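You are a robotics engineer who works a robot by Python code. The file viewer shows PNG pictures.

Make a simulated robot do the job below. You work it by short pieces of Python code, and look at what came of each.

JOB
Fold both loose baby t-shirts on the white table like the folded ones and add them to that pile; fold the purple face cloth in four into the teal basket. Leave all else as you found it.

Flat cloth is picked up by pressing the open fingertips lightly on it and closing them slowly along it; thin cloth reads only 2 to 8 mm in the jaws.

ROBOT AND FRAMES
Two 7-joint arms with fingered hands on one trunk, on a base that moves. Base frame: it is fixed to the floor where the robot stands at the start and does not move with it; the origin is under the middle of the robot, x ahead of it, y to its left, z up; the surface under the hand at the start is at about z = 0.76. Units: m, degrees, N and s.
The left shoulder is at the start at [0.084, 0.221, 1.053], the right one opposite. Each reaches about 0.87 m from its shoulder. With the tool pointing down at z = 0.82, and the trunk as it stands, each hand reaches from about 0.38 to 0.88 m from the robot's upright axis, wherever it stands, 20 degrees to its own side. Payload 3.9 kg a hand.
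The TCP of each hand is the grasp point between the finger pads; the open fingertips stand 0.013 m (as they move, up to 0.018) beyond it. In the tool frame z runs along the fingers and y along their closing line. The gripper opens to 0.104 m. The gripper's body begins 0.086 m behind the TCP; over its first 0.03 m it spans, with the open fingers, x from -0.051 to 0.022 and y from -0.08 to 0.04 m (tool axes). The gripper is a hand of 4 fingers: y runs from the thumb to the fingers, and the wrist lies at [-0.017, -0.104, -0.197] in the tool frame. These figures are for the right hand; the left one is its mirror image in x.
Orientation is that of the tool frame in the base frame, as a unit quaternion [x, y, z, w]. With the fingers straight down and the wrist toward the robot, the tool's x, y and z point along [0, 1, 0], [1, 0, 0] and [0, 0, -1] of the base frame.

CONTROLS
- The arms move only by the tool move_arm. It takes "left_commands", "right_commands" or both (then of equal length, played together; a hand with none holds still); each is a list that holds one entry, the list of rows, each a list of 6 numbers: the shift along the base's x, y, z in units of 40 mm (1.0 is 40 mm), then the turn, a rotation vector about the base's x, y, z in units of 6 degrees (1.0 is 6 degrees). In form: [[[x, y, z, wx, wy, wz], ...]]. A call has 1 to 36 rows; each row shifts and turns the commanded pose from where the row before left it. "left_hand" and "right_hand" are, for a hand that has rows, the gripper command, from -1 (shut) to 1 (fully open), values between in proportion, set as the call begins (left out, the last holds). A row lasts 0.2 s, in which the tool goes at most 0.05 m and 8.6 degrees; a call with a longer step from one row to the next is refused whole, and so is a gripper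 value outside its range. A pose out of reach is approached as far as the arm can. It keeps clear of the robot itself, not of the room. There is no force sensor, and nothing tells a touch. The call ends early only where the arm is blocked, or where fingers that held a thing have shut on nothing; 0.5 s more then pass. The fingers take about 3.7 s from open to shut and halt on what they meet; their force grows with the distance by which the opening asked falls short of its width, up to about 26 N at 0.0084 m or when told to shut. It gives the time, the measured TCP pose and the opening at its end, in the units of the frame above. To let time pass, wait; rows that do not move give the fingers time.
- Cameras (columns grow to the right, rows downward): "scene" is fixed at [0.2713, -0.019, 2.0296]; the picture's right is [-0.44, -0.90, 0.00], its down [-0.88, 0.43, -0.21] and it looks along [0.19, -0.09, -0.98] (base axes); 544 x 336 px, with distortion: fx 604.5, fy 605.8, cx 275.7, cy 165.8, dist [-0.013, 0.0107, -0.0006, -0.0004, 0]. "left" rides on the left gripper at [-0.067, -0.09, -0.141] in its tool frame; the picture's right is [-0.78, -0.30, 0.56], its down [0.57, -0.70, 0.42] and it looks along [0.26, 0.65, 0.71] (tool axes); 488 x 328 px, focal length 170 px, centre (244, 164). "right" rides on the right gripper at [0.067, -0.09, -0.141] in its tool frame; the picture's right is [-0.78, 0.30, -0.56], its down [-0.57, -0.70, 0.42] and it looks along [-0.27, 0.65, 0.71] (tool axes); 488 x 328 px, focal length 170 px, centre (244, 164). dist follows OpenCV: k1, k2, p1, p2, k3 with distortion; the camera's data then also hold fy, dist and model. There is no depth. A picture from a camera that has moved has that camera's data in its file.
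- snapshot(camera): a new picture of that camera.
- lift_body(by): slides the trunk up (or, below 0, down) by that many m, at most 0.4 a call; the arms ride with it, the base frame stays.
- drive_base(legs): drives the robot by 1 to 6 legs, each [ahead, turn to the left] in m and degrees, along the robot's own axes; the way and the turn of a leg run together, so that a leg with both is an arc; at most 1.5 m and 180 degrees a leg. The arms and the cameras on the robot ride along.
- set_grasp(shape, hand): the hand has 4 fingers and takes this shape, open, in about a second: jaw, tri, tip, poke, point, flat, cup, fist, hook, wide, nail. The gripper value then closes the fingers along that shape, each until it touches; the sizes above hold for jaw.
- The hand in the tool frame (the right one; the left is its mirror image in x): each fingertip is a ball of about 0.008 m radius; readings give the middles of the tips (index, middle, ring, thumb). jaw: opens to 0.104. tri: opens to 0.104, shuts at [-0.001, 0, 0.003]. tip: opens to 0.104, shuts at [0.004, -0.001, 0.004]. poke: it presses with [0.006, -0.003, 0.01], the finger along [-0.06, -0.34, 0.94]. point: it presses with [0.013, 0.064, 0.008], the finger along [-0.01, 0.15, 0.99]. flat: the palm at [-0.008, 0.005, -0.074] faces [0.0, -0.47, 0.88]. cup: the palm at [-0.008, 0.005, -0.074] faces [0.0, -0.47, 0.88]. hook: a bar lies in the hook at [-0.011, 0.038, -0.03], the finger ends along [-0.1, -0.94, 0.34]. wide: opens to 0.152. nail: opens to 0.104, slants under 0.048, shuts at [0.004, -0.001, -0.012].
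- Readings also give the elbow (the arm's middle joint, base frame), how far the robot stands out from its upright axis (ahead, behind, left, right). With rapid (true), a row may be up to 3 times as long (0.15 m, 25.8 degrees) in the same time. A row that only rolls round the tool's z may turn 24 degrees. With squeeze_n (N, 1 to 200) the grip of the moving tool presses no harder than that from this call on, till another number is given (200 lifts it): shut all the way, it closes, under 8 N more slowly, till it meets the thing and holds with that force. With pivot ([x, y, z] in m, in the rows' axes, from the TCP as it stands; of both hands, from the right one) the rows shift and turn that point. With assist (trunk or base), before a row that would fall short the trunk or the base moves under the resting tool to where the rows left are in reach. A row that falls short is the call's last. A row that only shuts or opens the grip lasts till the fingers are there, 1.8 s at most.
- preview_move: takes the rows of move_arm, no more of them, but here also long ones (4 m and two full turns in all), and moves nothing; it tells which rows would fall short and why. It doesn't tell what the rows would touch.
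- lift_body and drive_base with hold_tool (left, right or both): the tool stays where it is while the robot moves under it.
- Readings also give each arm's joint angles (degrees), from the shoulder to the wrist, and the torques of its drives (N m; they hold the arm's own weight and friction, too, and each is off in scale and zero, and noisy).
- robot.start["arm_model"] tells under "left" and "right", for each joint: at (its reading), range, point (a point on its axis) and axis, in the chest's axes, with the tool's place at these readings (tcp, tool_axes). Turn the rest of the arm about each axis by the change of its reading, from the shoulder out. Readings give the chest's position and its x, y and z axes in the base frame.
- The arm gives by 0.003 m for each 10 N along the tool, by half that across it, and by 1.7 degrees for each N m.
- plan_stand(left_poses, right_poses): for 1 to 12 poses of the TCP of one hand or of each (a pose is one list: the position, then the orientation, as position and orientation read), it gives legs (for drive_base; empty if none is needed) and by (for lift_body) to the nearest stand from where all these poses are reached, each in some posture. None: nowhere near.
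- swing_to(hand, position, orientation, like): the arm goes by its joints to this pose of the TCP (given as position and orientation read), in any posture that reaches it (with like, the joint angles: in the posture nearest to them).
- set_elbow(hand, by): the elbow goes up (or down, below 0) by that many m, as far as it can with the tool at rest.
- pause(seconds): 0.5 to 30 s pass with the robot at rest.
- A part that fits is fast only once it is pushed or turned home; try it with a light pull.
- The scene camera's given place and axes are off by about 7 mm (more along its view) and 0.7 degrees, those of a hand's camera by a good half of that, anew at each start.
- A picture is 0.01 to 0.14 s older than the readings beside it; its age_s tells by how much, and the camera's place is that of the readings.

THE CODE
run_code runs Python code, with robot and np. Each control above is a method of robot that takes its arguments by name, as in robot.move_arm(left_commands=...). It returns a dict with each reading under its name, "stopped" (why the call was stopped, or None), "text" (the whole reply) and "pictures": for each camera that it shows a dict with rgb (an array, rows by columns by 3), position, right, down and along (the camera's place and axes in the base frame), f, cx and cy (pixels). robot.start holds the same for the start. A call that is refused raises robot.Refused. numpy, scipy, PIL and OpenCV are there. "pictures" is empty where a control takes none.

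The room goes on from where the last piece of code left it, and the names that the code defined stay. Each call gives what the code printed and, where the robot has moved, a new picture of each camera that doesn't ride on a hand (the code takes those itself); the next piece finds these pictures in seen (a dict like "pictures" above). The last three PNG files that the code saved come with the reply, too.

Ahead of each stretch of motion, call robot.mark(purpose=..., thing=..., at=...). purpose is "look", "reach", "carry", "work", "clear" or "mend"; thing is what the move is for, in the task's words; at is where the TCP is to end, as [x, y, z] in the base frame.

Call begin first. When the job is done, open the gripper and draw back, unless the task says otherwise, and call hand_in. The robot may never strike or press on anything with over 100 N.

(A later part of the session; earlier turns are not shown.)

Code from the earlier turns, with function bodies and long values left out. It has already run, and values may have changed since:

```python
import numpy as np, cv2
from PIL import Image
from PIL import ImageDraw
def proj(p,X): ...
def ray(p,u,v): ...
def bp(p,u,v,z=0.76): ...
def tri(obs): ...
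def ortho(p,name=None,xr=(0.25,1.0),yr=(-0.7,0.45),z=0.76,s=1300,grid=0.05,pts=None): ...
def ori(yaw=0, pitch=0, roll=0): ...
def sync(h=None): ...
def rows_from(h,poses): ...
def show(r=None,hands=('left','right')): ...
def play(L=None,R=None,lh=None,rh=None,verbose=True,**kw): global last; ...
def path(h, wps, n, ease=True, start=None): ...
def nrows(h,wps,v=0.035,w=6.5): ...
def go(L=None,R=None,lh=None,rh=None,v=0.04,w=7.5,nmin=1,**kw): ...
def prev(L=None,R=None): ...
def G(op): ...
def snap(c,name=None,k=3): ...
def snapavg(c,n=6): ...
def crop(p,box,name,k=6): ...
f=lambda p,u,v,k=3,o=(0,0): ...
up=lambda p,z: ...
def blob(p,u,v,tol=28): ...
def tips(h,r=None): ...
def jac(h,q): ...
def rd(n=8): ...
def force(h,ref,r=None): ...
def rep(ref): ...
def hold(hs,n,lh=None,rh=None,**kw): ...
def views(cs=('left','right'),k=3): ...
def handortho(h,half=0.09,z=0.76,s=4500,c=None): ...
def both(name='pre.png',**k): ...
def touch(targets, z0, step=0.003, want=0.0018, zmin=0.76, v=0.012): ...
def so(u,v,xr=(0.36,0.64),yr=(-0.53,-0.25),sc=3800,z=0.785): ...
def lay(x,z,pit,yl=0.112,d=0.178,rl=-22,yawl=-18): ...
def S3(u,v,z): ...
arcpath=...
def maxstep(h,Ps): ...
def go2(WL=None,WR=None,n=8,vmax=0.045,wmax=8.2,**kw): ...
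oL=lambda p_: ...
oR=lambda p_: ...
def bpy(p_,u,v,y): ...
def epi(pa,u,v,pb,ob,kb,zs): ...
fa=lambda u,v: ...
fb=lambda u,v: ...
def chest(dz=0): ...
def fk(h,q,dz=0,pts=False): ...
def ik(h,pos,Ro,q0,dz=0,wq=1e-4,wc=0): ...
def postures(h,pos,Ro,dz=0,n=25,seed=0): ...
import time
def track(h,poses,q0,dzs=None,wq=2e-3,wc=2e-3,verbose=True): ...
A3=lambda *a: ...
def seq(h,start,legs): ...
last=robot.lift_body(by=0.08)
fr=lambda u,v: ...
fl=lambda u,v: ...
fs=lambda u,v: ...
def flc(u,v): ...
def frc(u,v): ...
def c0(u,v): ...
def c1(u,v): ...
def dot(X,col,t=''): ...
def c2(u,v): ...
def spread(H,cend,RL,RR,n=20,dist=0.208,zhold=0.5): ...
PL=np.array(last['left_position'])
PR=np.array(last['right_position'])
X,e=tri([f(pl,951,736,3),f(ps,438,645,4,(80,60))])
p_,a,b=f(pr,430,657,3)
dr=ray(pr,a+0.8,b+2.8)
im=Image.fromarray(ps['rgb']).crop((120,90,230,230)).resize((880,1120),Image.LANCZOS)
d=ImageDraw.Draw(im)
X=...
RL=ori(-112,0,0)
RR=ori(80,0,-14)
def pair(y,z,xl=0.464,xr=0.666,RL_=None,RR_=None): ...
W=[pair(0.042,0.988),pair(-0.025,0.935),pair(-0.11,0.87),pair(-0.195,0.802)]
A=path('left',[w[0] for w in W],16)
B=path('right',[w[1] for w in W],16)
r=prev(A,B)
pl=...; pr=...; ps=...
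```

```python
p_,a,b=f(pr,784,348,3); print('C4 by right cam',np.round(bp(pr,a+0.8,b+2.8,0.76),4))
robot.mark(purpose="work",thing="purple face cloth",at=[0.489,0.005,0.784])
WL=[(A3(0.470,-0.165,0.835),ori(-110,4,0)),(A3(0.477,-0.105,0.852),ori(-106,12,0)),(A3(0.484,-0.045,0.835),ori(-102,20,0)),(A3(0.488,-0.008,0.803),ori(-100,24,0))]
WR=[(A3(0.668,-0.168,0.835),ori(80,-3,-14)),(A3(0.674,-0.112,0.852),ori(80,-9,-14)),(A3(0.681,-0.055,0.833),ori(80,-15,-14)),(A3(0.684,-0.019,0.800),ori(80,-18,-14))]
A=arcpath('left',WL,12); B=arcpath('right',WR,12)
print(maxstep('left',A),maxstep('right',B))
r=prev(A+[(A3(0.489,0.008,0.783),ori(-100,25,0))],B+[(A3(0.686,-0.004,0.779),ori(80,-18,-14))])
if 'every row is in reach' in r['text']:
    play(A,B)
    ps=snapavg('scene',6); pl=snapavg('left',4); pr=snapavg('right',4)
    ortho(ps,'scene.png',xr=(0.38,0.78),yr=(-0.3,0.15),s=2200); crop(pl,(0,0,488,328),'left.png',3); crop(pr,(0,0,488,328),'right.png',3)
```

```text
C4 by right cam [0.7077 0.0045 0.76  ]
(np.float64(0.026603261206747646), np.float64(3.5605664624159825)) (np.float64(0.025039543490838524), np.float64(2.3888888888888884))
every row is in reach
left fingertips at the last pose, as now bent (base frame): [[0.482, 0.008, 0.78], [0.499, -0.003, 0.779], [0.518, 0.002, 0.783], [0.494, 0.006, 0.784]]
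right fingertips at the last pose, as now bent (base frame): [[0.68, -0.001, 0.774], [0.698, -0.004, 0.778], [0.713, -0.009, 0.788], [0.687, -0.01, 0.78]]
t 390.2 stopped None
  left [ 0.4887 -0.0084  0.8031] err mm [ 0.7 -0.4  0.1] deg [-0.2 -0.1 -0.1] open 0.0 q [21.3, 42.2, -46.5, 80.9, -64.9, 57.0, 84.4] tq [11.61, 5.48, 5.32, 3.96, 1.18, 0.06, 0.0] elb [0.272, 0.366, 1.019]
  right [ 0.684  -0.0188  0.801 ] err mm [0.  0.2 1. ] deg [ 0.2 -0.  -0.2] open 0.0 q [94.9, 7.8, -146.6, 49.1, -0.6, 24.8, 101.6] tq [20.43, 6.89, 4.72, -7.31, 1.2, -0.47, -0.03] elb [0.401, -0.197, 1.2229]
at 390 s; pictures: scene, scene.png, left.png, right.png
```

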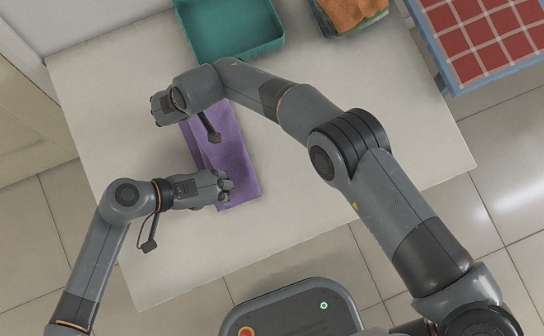

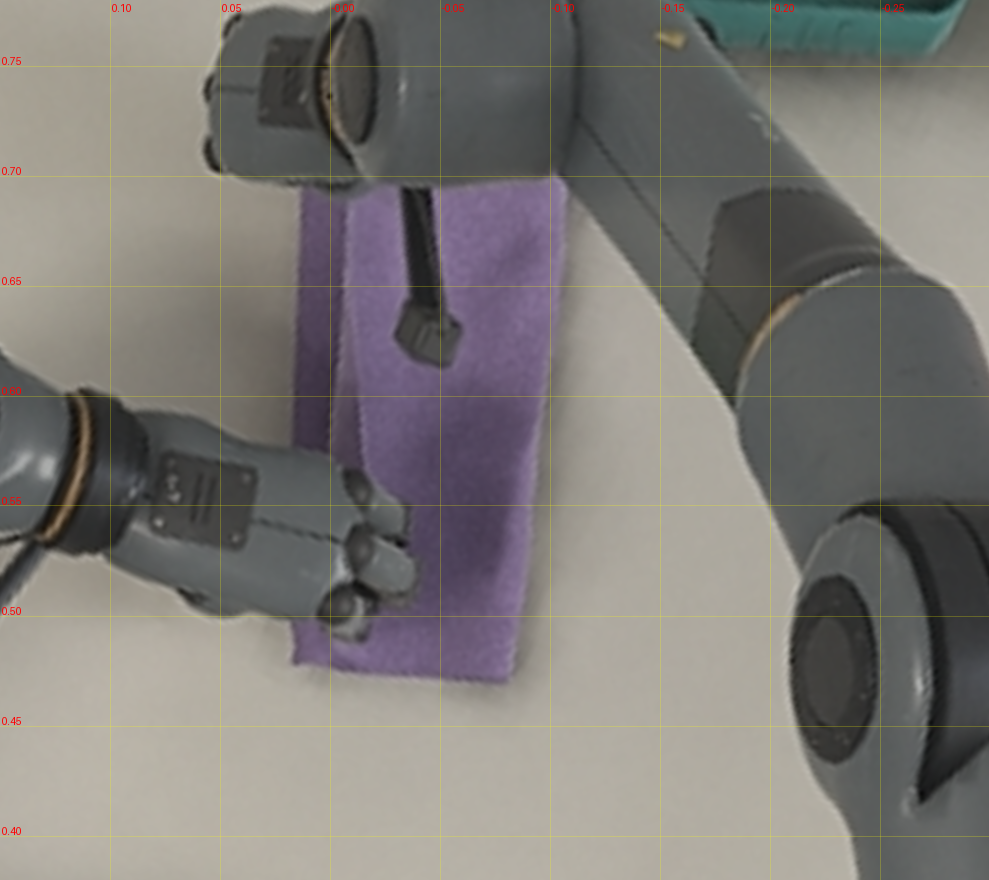

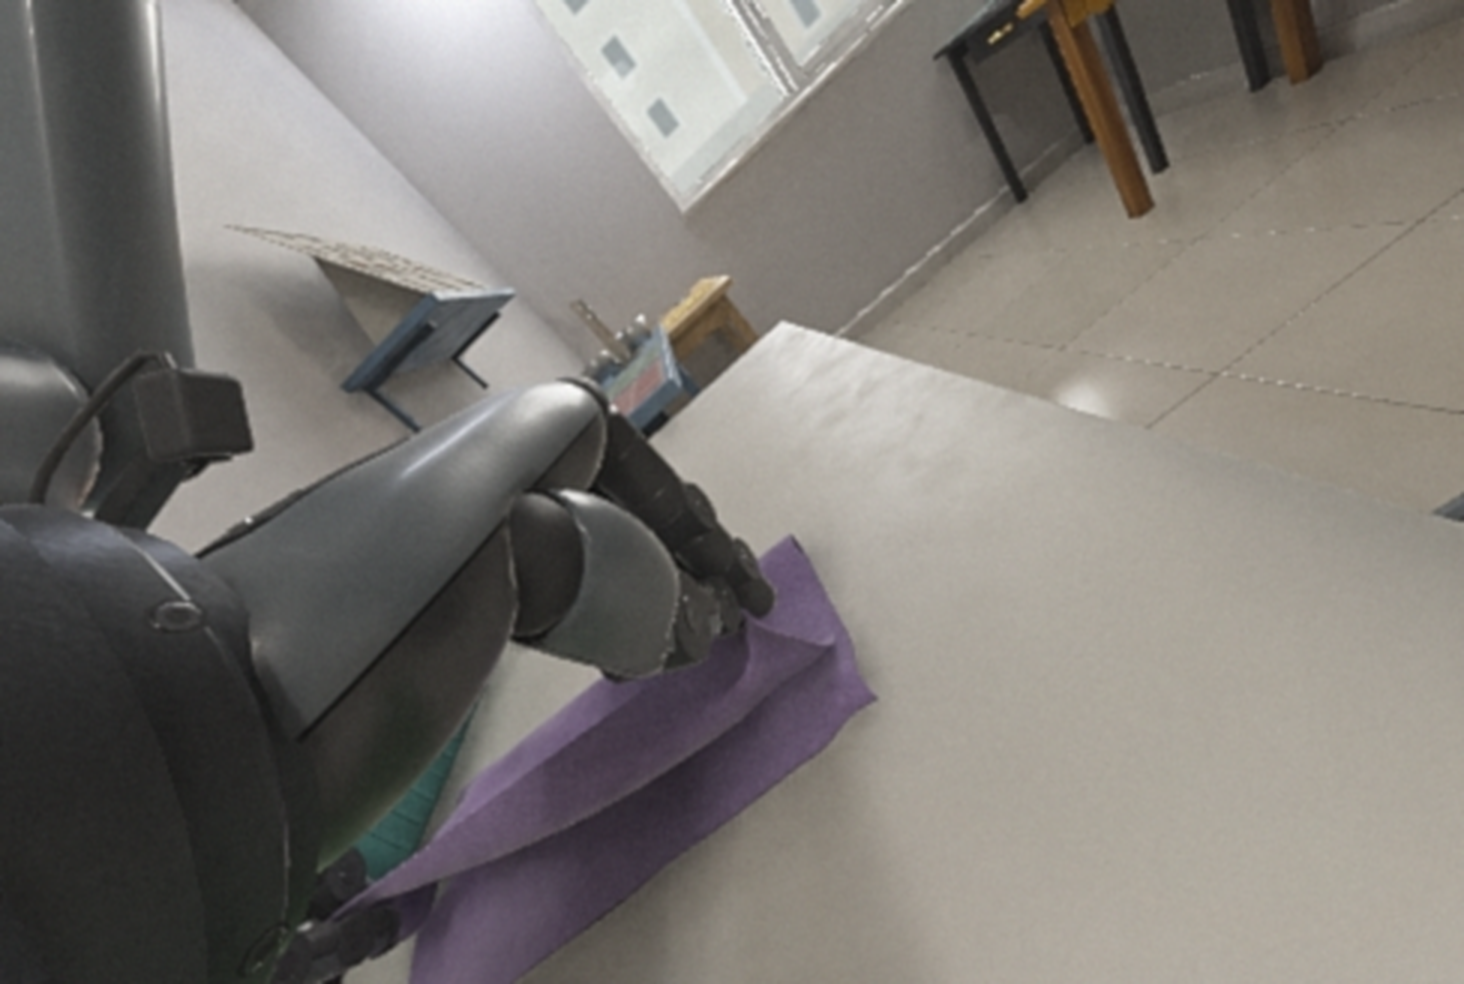

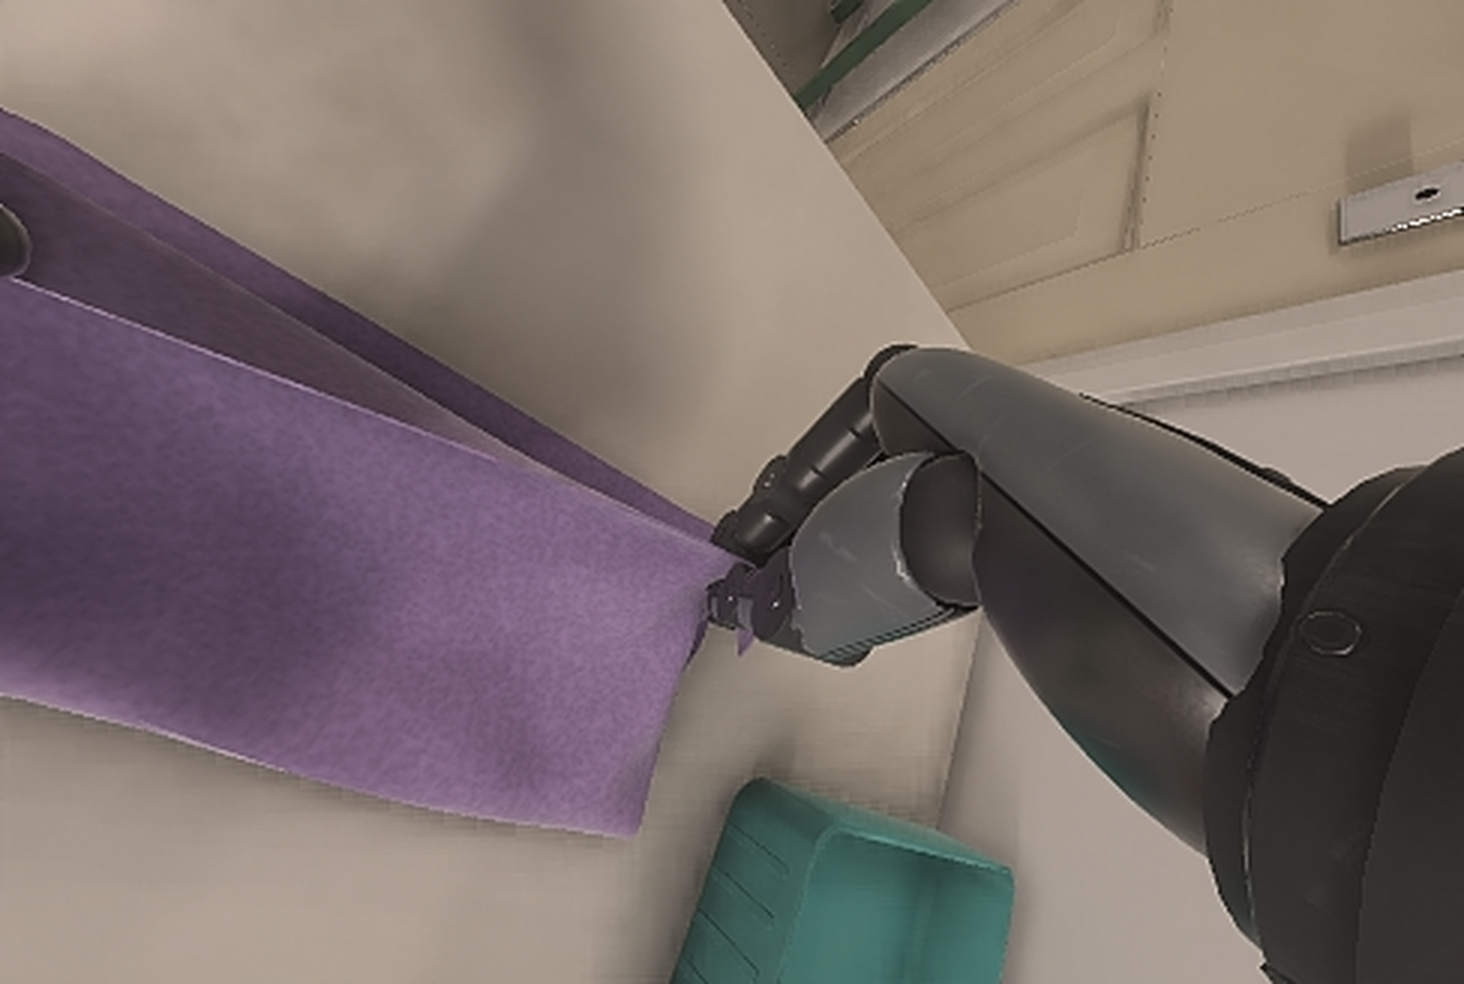

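```python
ps=snapavg('scene',10); pl=snapavg('left',10)
PL=np.array(last['left_position'])
crop(pl,(220,165,310,255),'left.png',11)
p_,a,b=f(pl,836,642,3); dr=ray(pl,a,b)
im=Image.fromarray(ps['rgb']).crop((200,175,270,225)).resize((1260,900),Image.LANCZOS); d=ImageDraw.Draw(im)
C3l=bp(pl,*f(pl,877,698,3)[1:],0.76); print('C3 by left cam',np.round(C3l,4),'fold',np.round(bp(pl,*f(pl,793,536,3)[1:],0.768),4))
off=A3(0.478,0.017,0.76)-C3l; print('scene-left offset',off)
for z in (0.762,0.77,0.78,0.79,0.80):
    X=bp(pl,a,b,z); print(z,np.round(X,4),round(np.linalg.norm(X-PL),3))
    q=(proj(ps,X+off)-[200,175]+0.5)*18; d.ellipse([q[0]-3,q[1]-3,q[0]+3,q[1]+3],fill='red'); d.text((q[0]+4,q[1]),str(z),fill='red')
im.save('scene.png')
```

```text
C3 by left cam [0.472  0.0242 0.76  ] fold [ 0.4651 -0.0719  0.768 ]
scene-left offset [ 0.00601792 -0.00717098  0.        ]
0.762 [ 0.474  -0.0044  0.762 ] 0.044
0.77 [0.4724 0.0044 0.77  ] 0.039
0.78 [0.4703 0.0153 0.78  ] 0.038
0.79 [0.4683 0.0263 0.79  ] 0.042
0.8 [0.4662 0.0372 0.8   ] 0.051
at 390 s; pictures: left.png, scene.png
```

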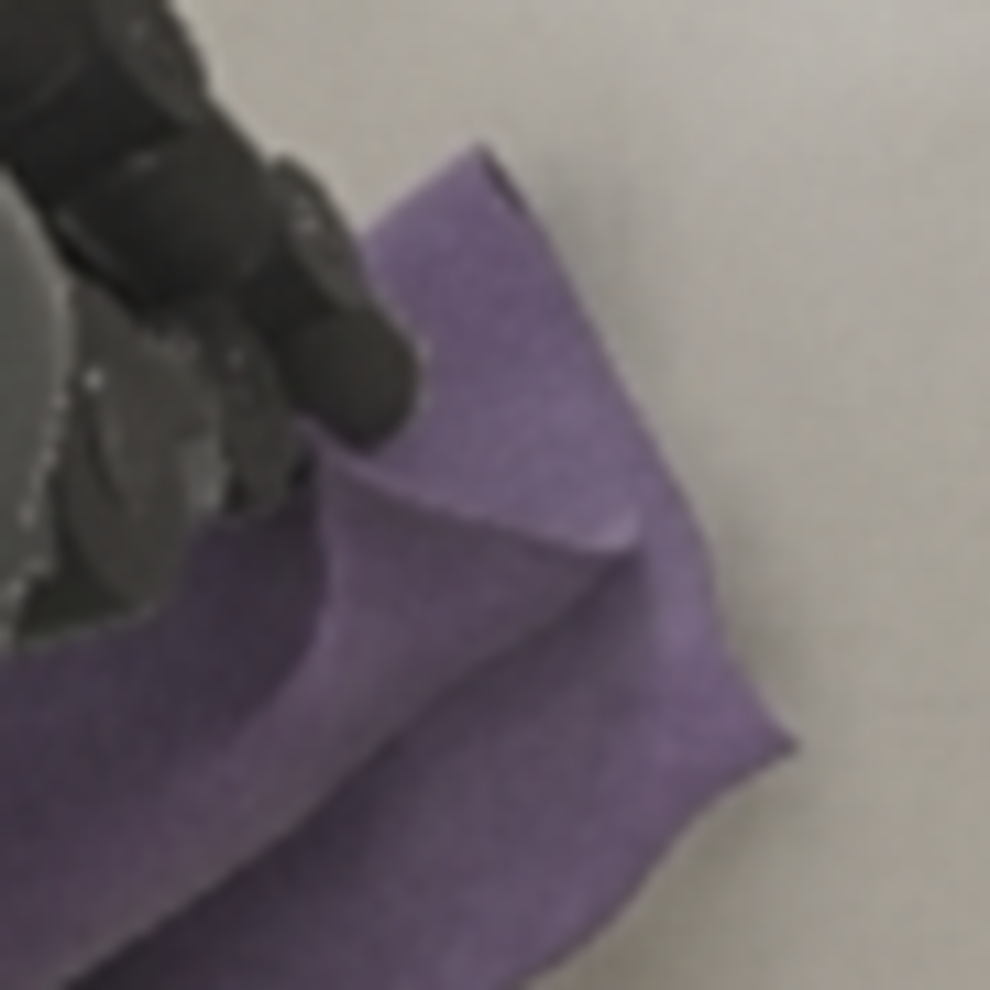

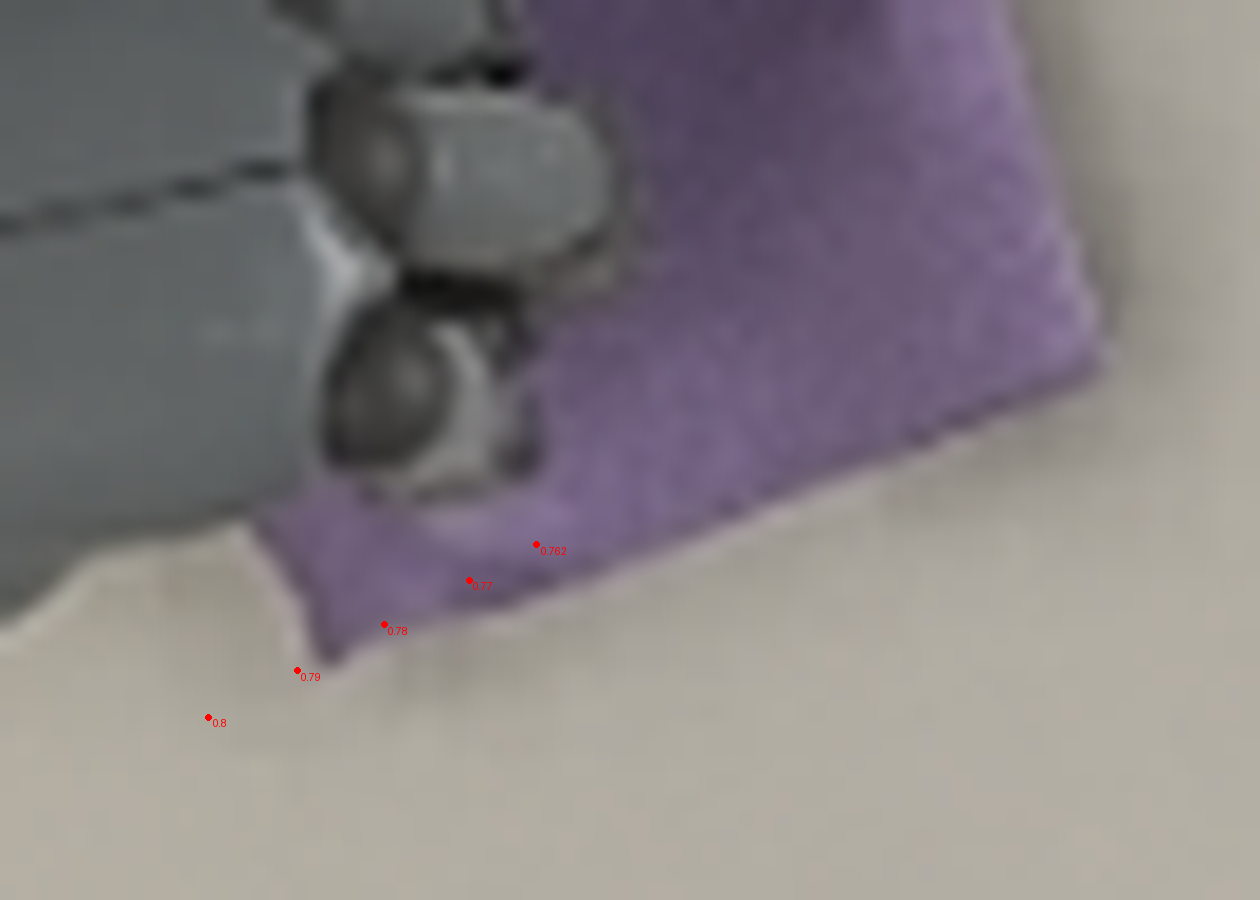

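```python
robot.mark(purpose="work",thing="purple face cloth",at=[0.488,-0.010,0.784])
WL=[(A3(0.488,0.003,0.805),ori(-100,24,0)),(A3(0.488,0.0,0.796),ori(-100,23,0)),(A3(0.488,-0.011,0.784),ori(-100,20,0))]
WR=[(A3(0.684,-0.011,0.796),ori(80,-18,-14)),(A3(0.685,-0.007,0.788),ori(80,-17,-13)),(A3(0.685,-0.007,0.779),ori(80,-16,-12))]
A=arcpath('left',WL,6); B=arcpath('right',WR,6)
play(A,B)
hold('lr',1,G(0.02),G(0.02))
ps=snapavg('scene',6); pl=snapavg('left',6); pr=snapavg('right',4)
ortho(ps,'scene.png',xr=(0.42,0.76),yr=(-0.18,0.10),s=2800); crop(pl,(100,140,340,328),'left.png',5); crop(pr,(0,0,488,328),'right.png',3)
```

```text
t 391.9 stopped None
  left [ 0.4886 -0.0119  0.7836] err mm [ 0.6 -0.9 -0.4] deg [-0.3 -0.3 -0.2] open 0.0 q [23.1, 41.3, -49.2, 79.2, -68.3, 55.0, 86.0] tq [10.83, 3.52, 5.44, 4.01, 1.31, 0.51, 0.0] elb [0.2789, 0.361, 1.0199]
  right [ 0.6849 -0.0067  0.7798] err mm [-0.1  0.3  0.8] deg [-0.  -0.3 -0. ] open 0.0 q [85.9, 6.6, -138.8, 37.5, -10.8, 30.0, 103.7] tq [21.97, 5.97, 4.99, -7.26, 1.43, -0.87, 0.0] elb [0.395, -0.2009, 1.1791]
t 393.0 stopped None
  left [ 0.4882 -0.012   0.7837] err mm [ 0.2 -1.  -0.3] deg [-0.3 -0.2 -0.1] open 0.0209 q [23.0, 41.3, -49.1, 79.3, -68.3, 55.0, 86.0] tq [11.91, 4.94, 5.74, 3.85, 1.3, 0.02, -0.1] elb [0.2789, 0.361, 1.0199]
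  right [ 0.6854 -0.0068  0.7801] err mm [0.4 0.2 1.1] deg [-0.1 -0.5 -0. ] open 0.0209 q [85.9, 6.6, -138.9, 37.4, -10.8, 30.0, 103.7] tq [20.41, 4.77, 5.05, -6.56, 1.25, -0.31, 0.02] elb [0.395, -0.2009, 1.1791]
at 393 s; pictures: scene, scene.png, left.png, right.png
```

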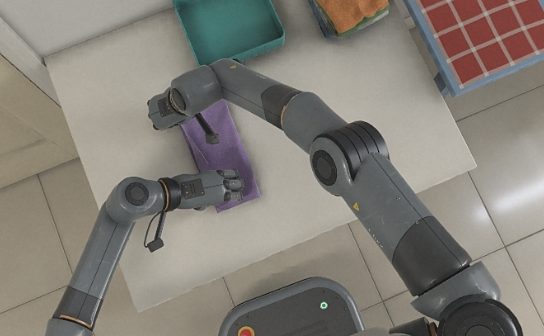

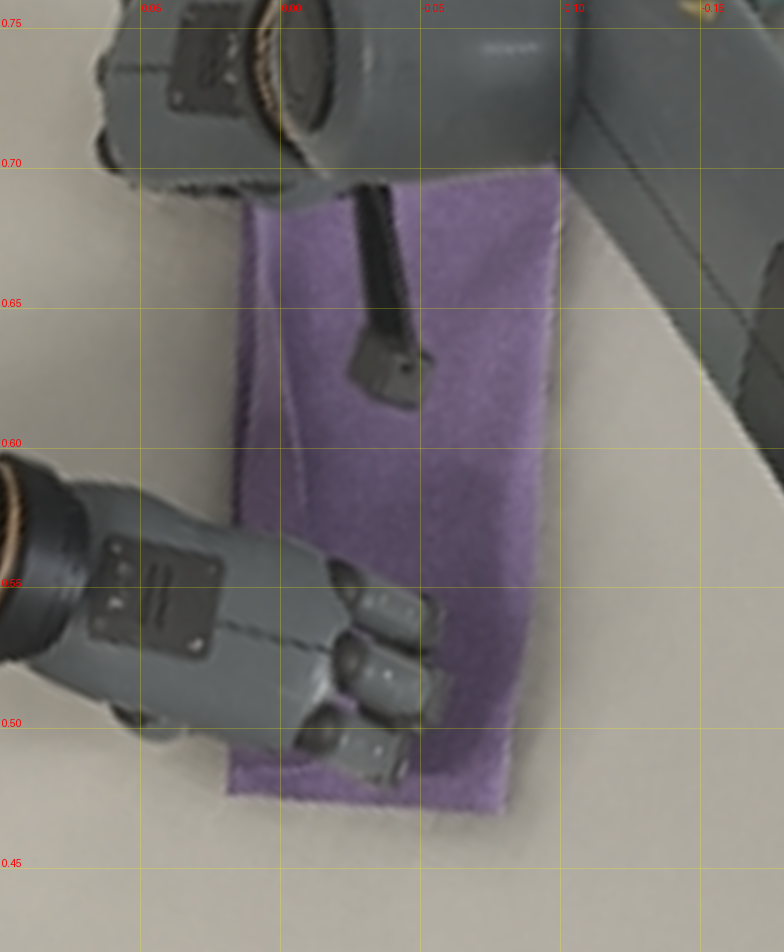

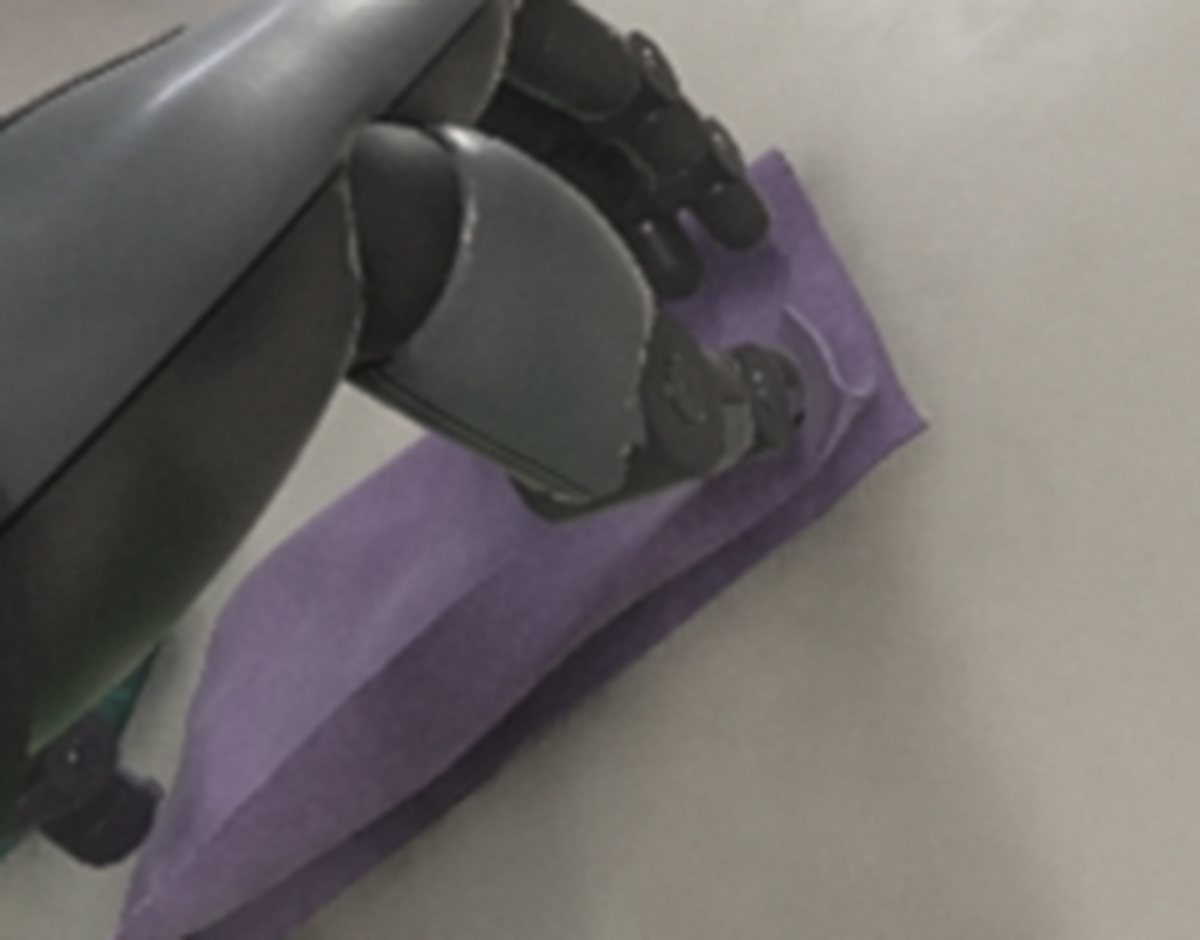

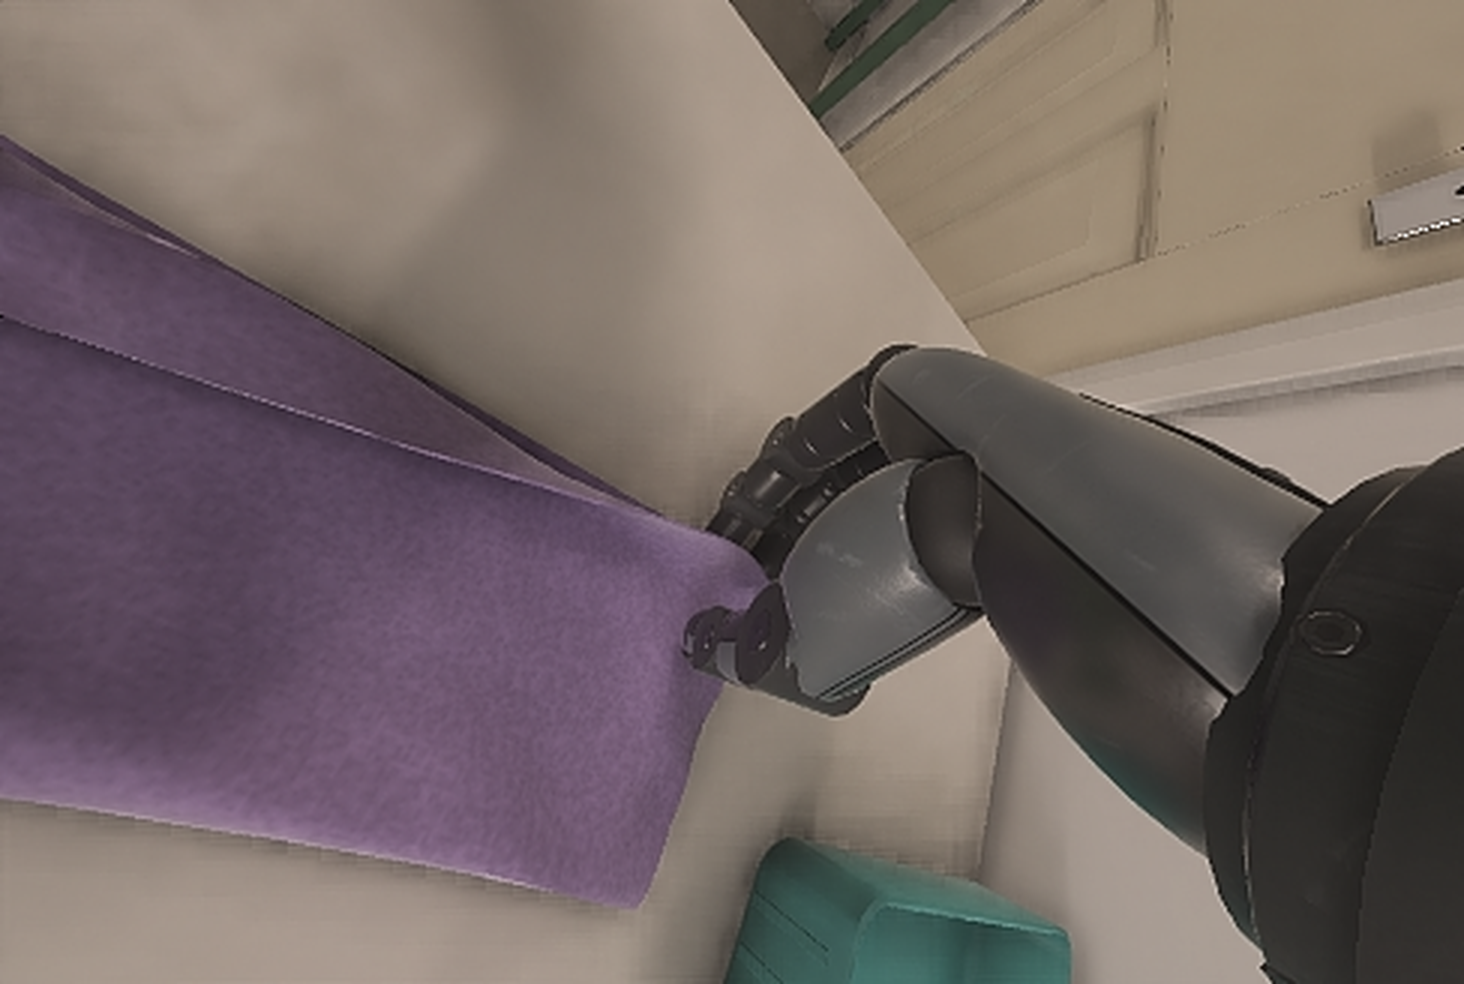

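```python
robot.mark(purpose="clear",thing="purple face cloth",at=[0.70,-0.048,0.835])
WL=[(A3(0.492,0.012,0.781),ori(-100,10,0)),(A3(0.497,0.048,0.783),ori(-100,6,0))]
WR=[(A3(0.687,0.016,0.781),ori(80,-12,-11)),(A3(0.689,0.040,0.786),ori(80,-8,-10))]
A=path('left',WL,5,ease=False); B=path('right',WR,5,ease=False)
A+=path('left',[(A3(0.52,0.10,0.83),ori(-98,8,0)),(A3(0.60,0.17,0.88),ori(-95,10,0))],14,start=A[-1],ease=False)
B+=path('right',[(A3(0.688,0.035,0.83),ori(55,0,-6)),(A3(0.69,-0.048,0.835),ori(-4,10,0))],14,start=B[-1],ease=False)
print(maxstep('left',A),maxstep('right',B))
r=prev(A,B)
if 'every row is in reach' in r['text']:
    play(A,B)
    ps=snapavg('scene',6); pl=snapavg('left',6); pr=snapavg('right',4)
    ortho(ps,'scene.png',xr=(0.42,0.76),yr=(-0.18,0.10),s=2800); crop(pl,(0,0,488,328),'left.png',3); crop(pr,(0,0,488,328),'right.png',3)
```

```text
(np.float64(0.020464219510005138), np.float64(3.975017590246216)) (np.float64(0.013939377913786345), np.float64(6.234067957388629))
every row is in reach
left fingertips at the last pose, as now bent (base frame): [[0.591, 0.152, 0.879], [0.61, 0.15, 0.879], [0.63, 0.149, 0.883], [0.602, 0.187, 0.874]]
right fingertips at the last pose, as now bent (base frame): [[0.709, -0.041, 0.836], [0.707, -0.06, 0.836], [0.705, -0.08, 0.84], [0.672, -0.046, 0.83]]
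t 397.5 stopped None
  left [0.6007 0.1697 0.8797] err mm [ 0.7 -0.3 -0.3] deg [-0.1 -0.1 -0.4] open 0.0207 q [33.0, 57.8, -41.4, 70.1, -62.7, 72.6, 86.9] tq [13.74, 10.3, 7.3, 1.82, 1.41, -0.1, -0.02] elb [0.3069, 0.4119, 1.1019]
  right [ 0.6898 -0.0478  0.8364] err mm [-0.2  0.2  1.4] deg [ 0.1 -0.2  0. ] open 0.0209 q [99.0, 20.2, -135.5, 85.8, 32.1, -41.3, 136.3] tq [19.3, 5.49, 6.58, -4.64, -0.59, -0.59, 0.02] elb [0.4029, -0.244, 1.2669]
at 398 s; pictures: scene, scene.png, left.png, right.png
```

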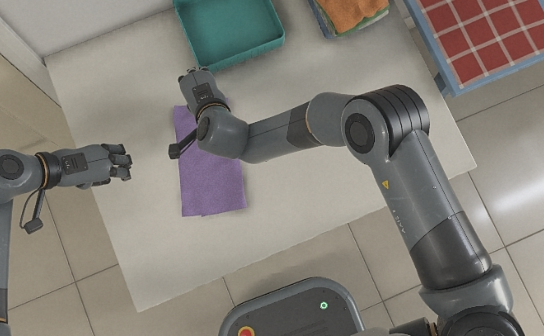

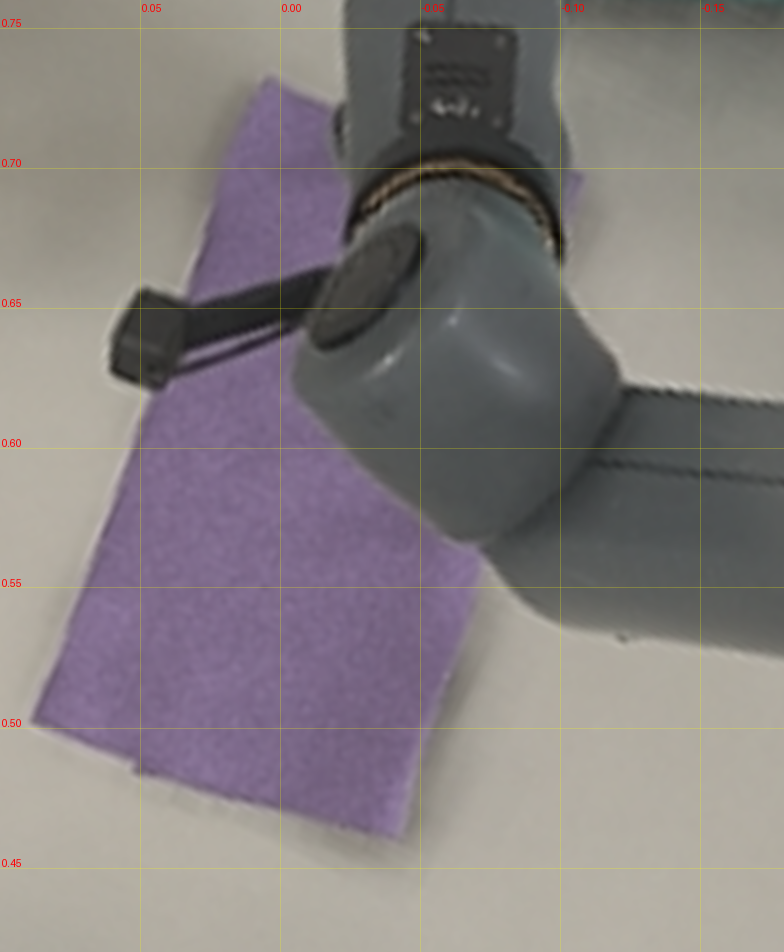

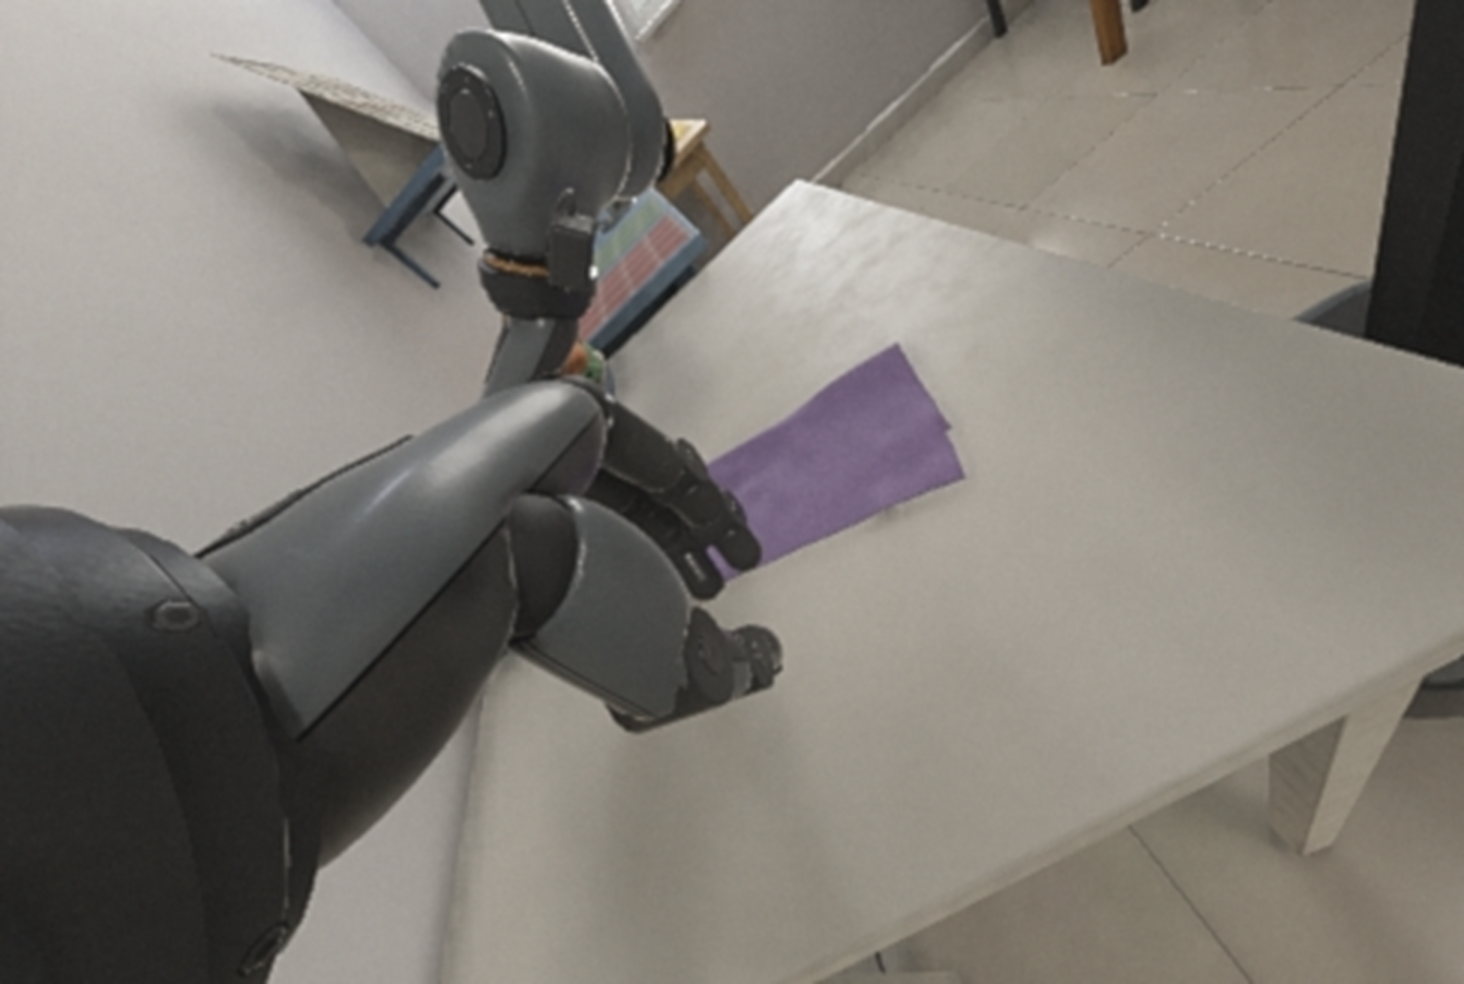

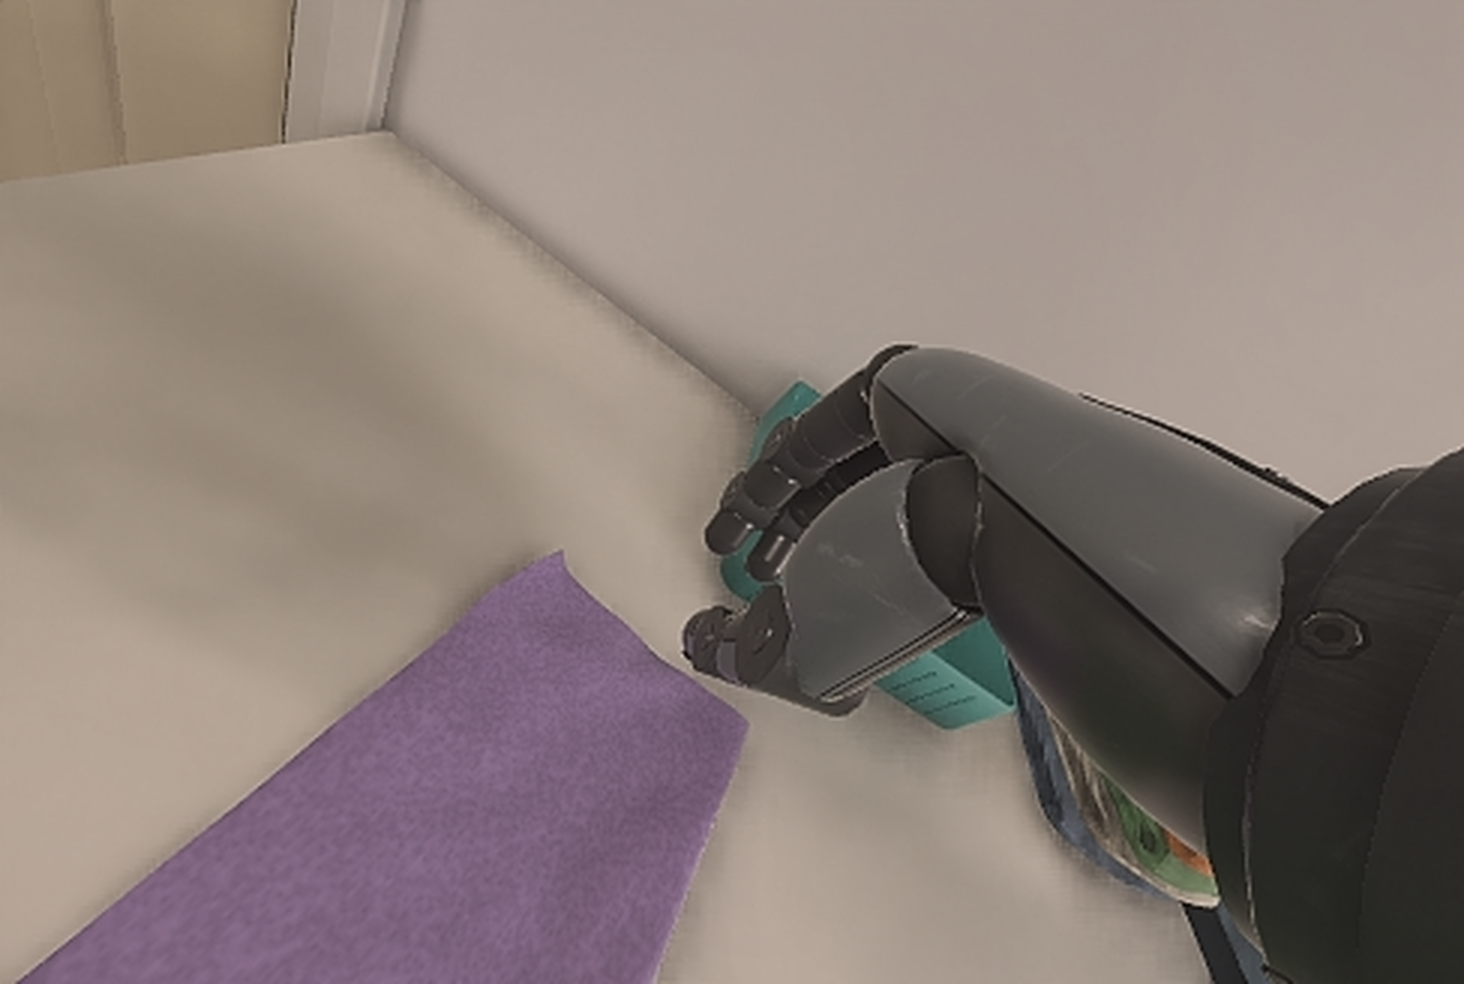

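```python
Tl=bp(pl,*f(pl,965,476,3)[1:],0.76); Ll=bp(pl,*f(pl,951,429,3)[1:],0.76); Fl=bp(pl,*f(pl,898,344,3)[1:],0.765)
print(np.round(Tl,4),np.round(Ll,4),np.round(Fl,4))
uu=A3(0.30,0.954,0); ww=A3(0.954,-0.30,0)
g=Tl-0.006*uu+0.014*ww
robot.mark(purpose="mend",thing="purple face cloth",at=[float(g[0]),float(g[1]),0.772])
A=path('left',[(A3(g[0]+0.02,g[1]+0.02,0.825),ori(-104,4,0)),(A3(g[0],g[1],0.795),ori(-108,0,0))],7)
B=path('right',[(A3(0.715,-0.095,0.855),ori(-17,0,0))],7)
r=prev(A,B)
if 'every row is in reach' in r['text']:
    play(A,B,G(0.02),G(0.03))
    ps=snapavg('scene',6); pl=snapavg('left',8); pr=snapavg('right',4)
    ortho(ps,'scene.png',xr=(0.42,0.76),yr=(-0.18,0.14),s=2800); ortho(pl,'left.png',xr=(0.42,0.60),yr=(-0.08,0.14),s=4500,grid=0.02,pts=tips('left')); ortho(pr,'right.png',xr=(0.60,0.78),yr=(-0.14,0.08),s=4500,grid=0.02)
    print(np.round(tips('left'),4))
```

```text
[0.4953 0.0927 0.76  ] [0.4795 0.0576 0.76  ] [ 0.4552 -0.039   0.765 ]
every row is in reach
left fingertips at the last pose, as now bent (base frame): [[0.494, 0.067, 0.791], [0.512, 0.062, 0.791], [0.531, 0.055, 0.795], [0.513, 0.1, 0.792]]
right fingertips at the last pose, as now bent (base frame): [[0.734, -0.093, 0.853], [0.729, -0.111, 0.853], [0.723, -0.13, 0.857], [0.697, -0.088, 0.854]]
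t 399.4 stopped None
  left [0.5076 0.0814 0.7942] err mm [ 0.7 -1.3 -0.8] deg [-0.2 -0.1 -0.1] open 0.0207 q [31.6, 52.7, -52.8, 83.6, -79.3, 63.5, 93.6] tq [12.32, 7.24, 7.3, 2.29, 1.45, 0.01, -0.1] elb [0.3061, 0.3948, 1.0759]
  right [ 0.715  -0.0952  0.856 ] err mm [ 0.  -0.2  1. ] deg [-0.1 -0.1  0. ] open 0.0293 q [95.1, 26.1, -123.6, 80.7, 57.3, -45.4, 112.8] tq [20.69, 6.06, 8.83, -4.51, -1.04, -0.13, 0.0] elb [0.4, -0.2741, 1.259]
[[0.4944 0.0666 0.7899]
 [0.5125 0.0609 0.7903]
 [0.5314 0.0545 0.7943]
 [0.5132 0.0995 0.7913]]
at 399 s; pictures: scene, scene.png, left.png, right.png
```

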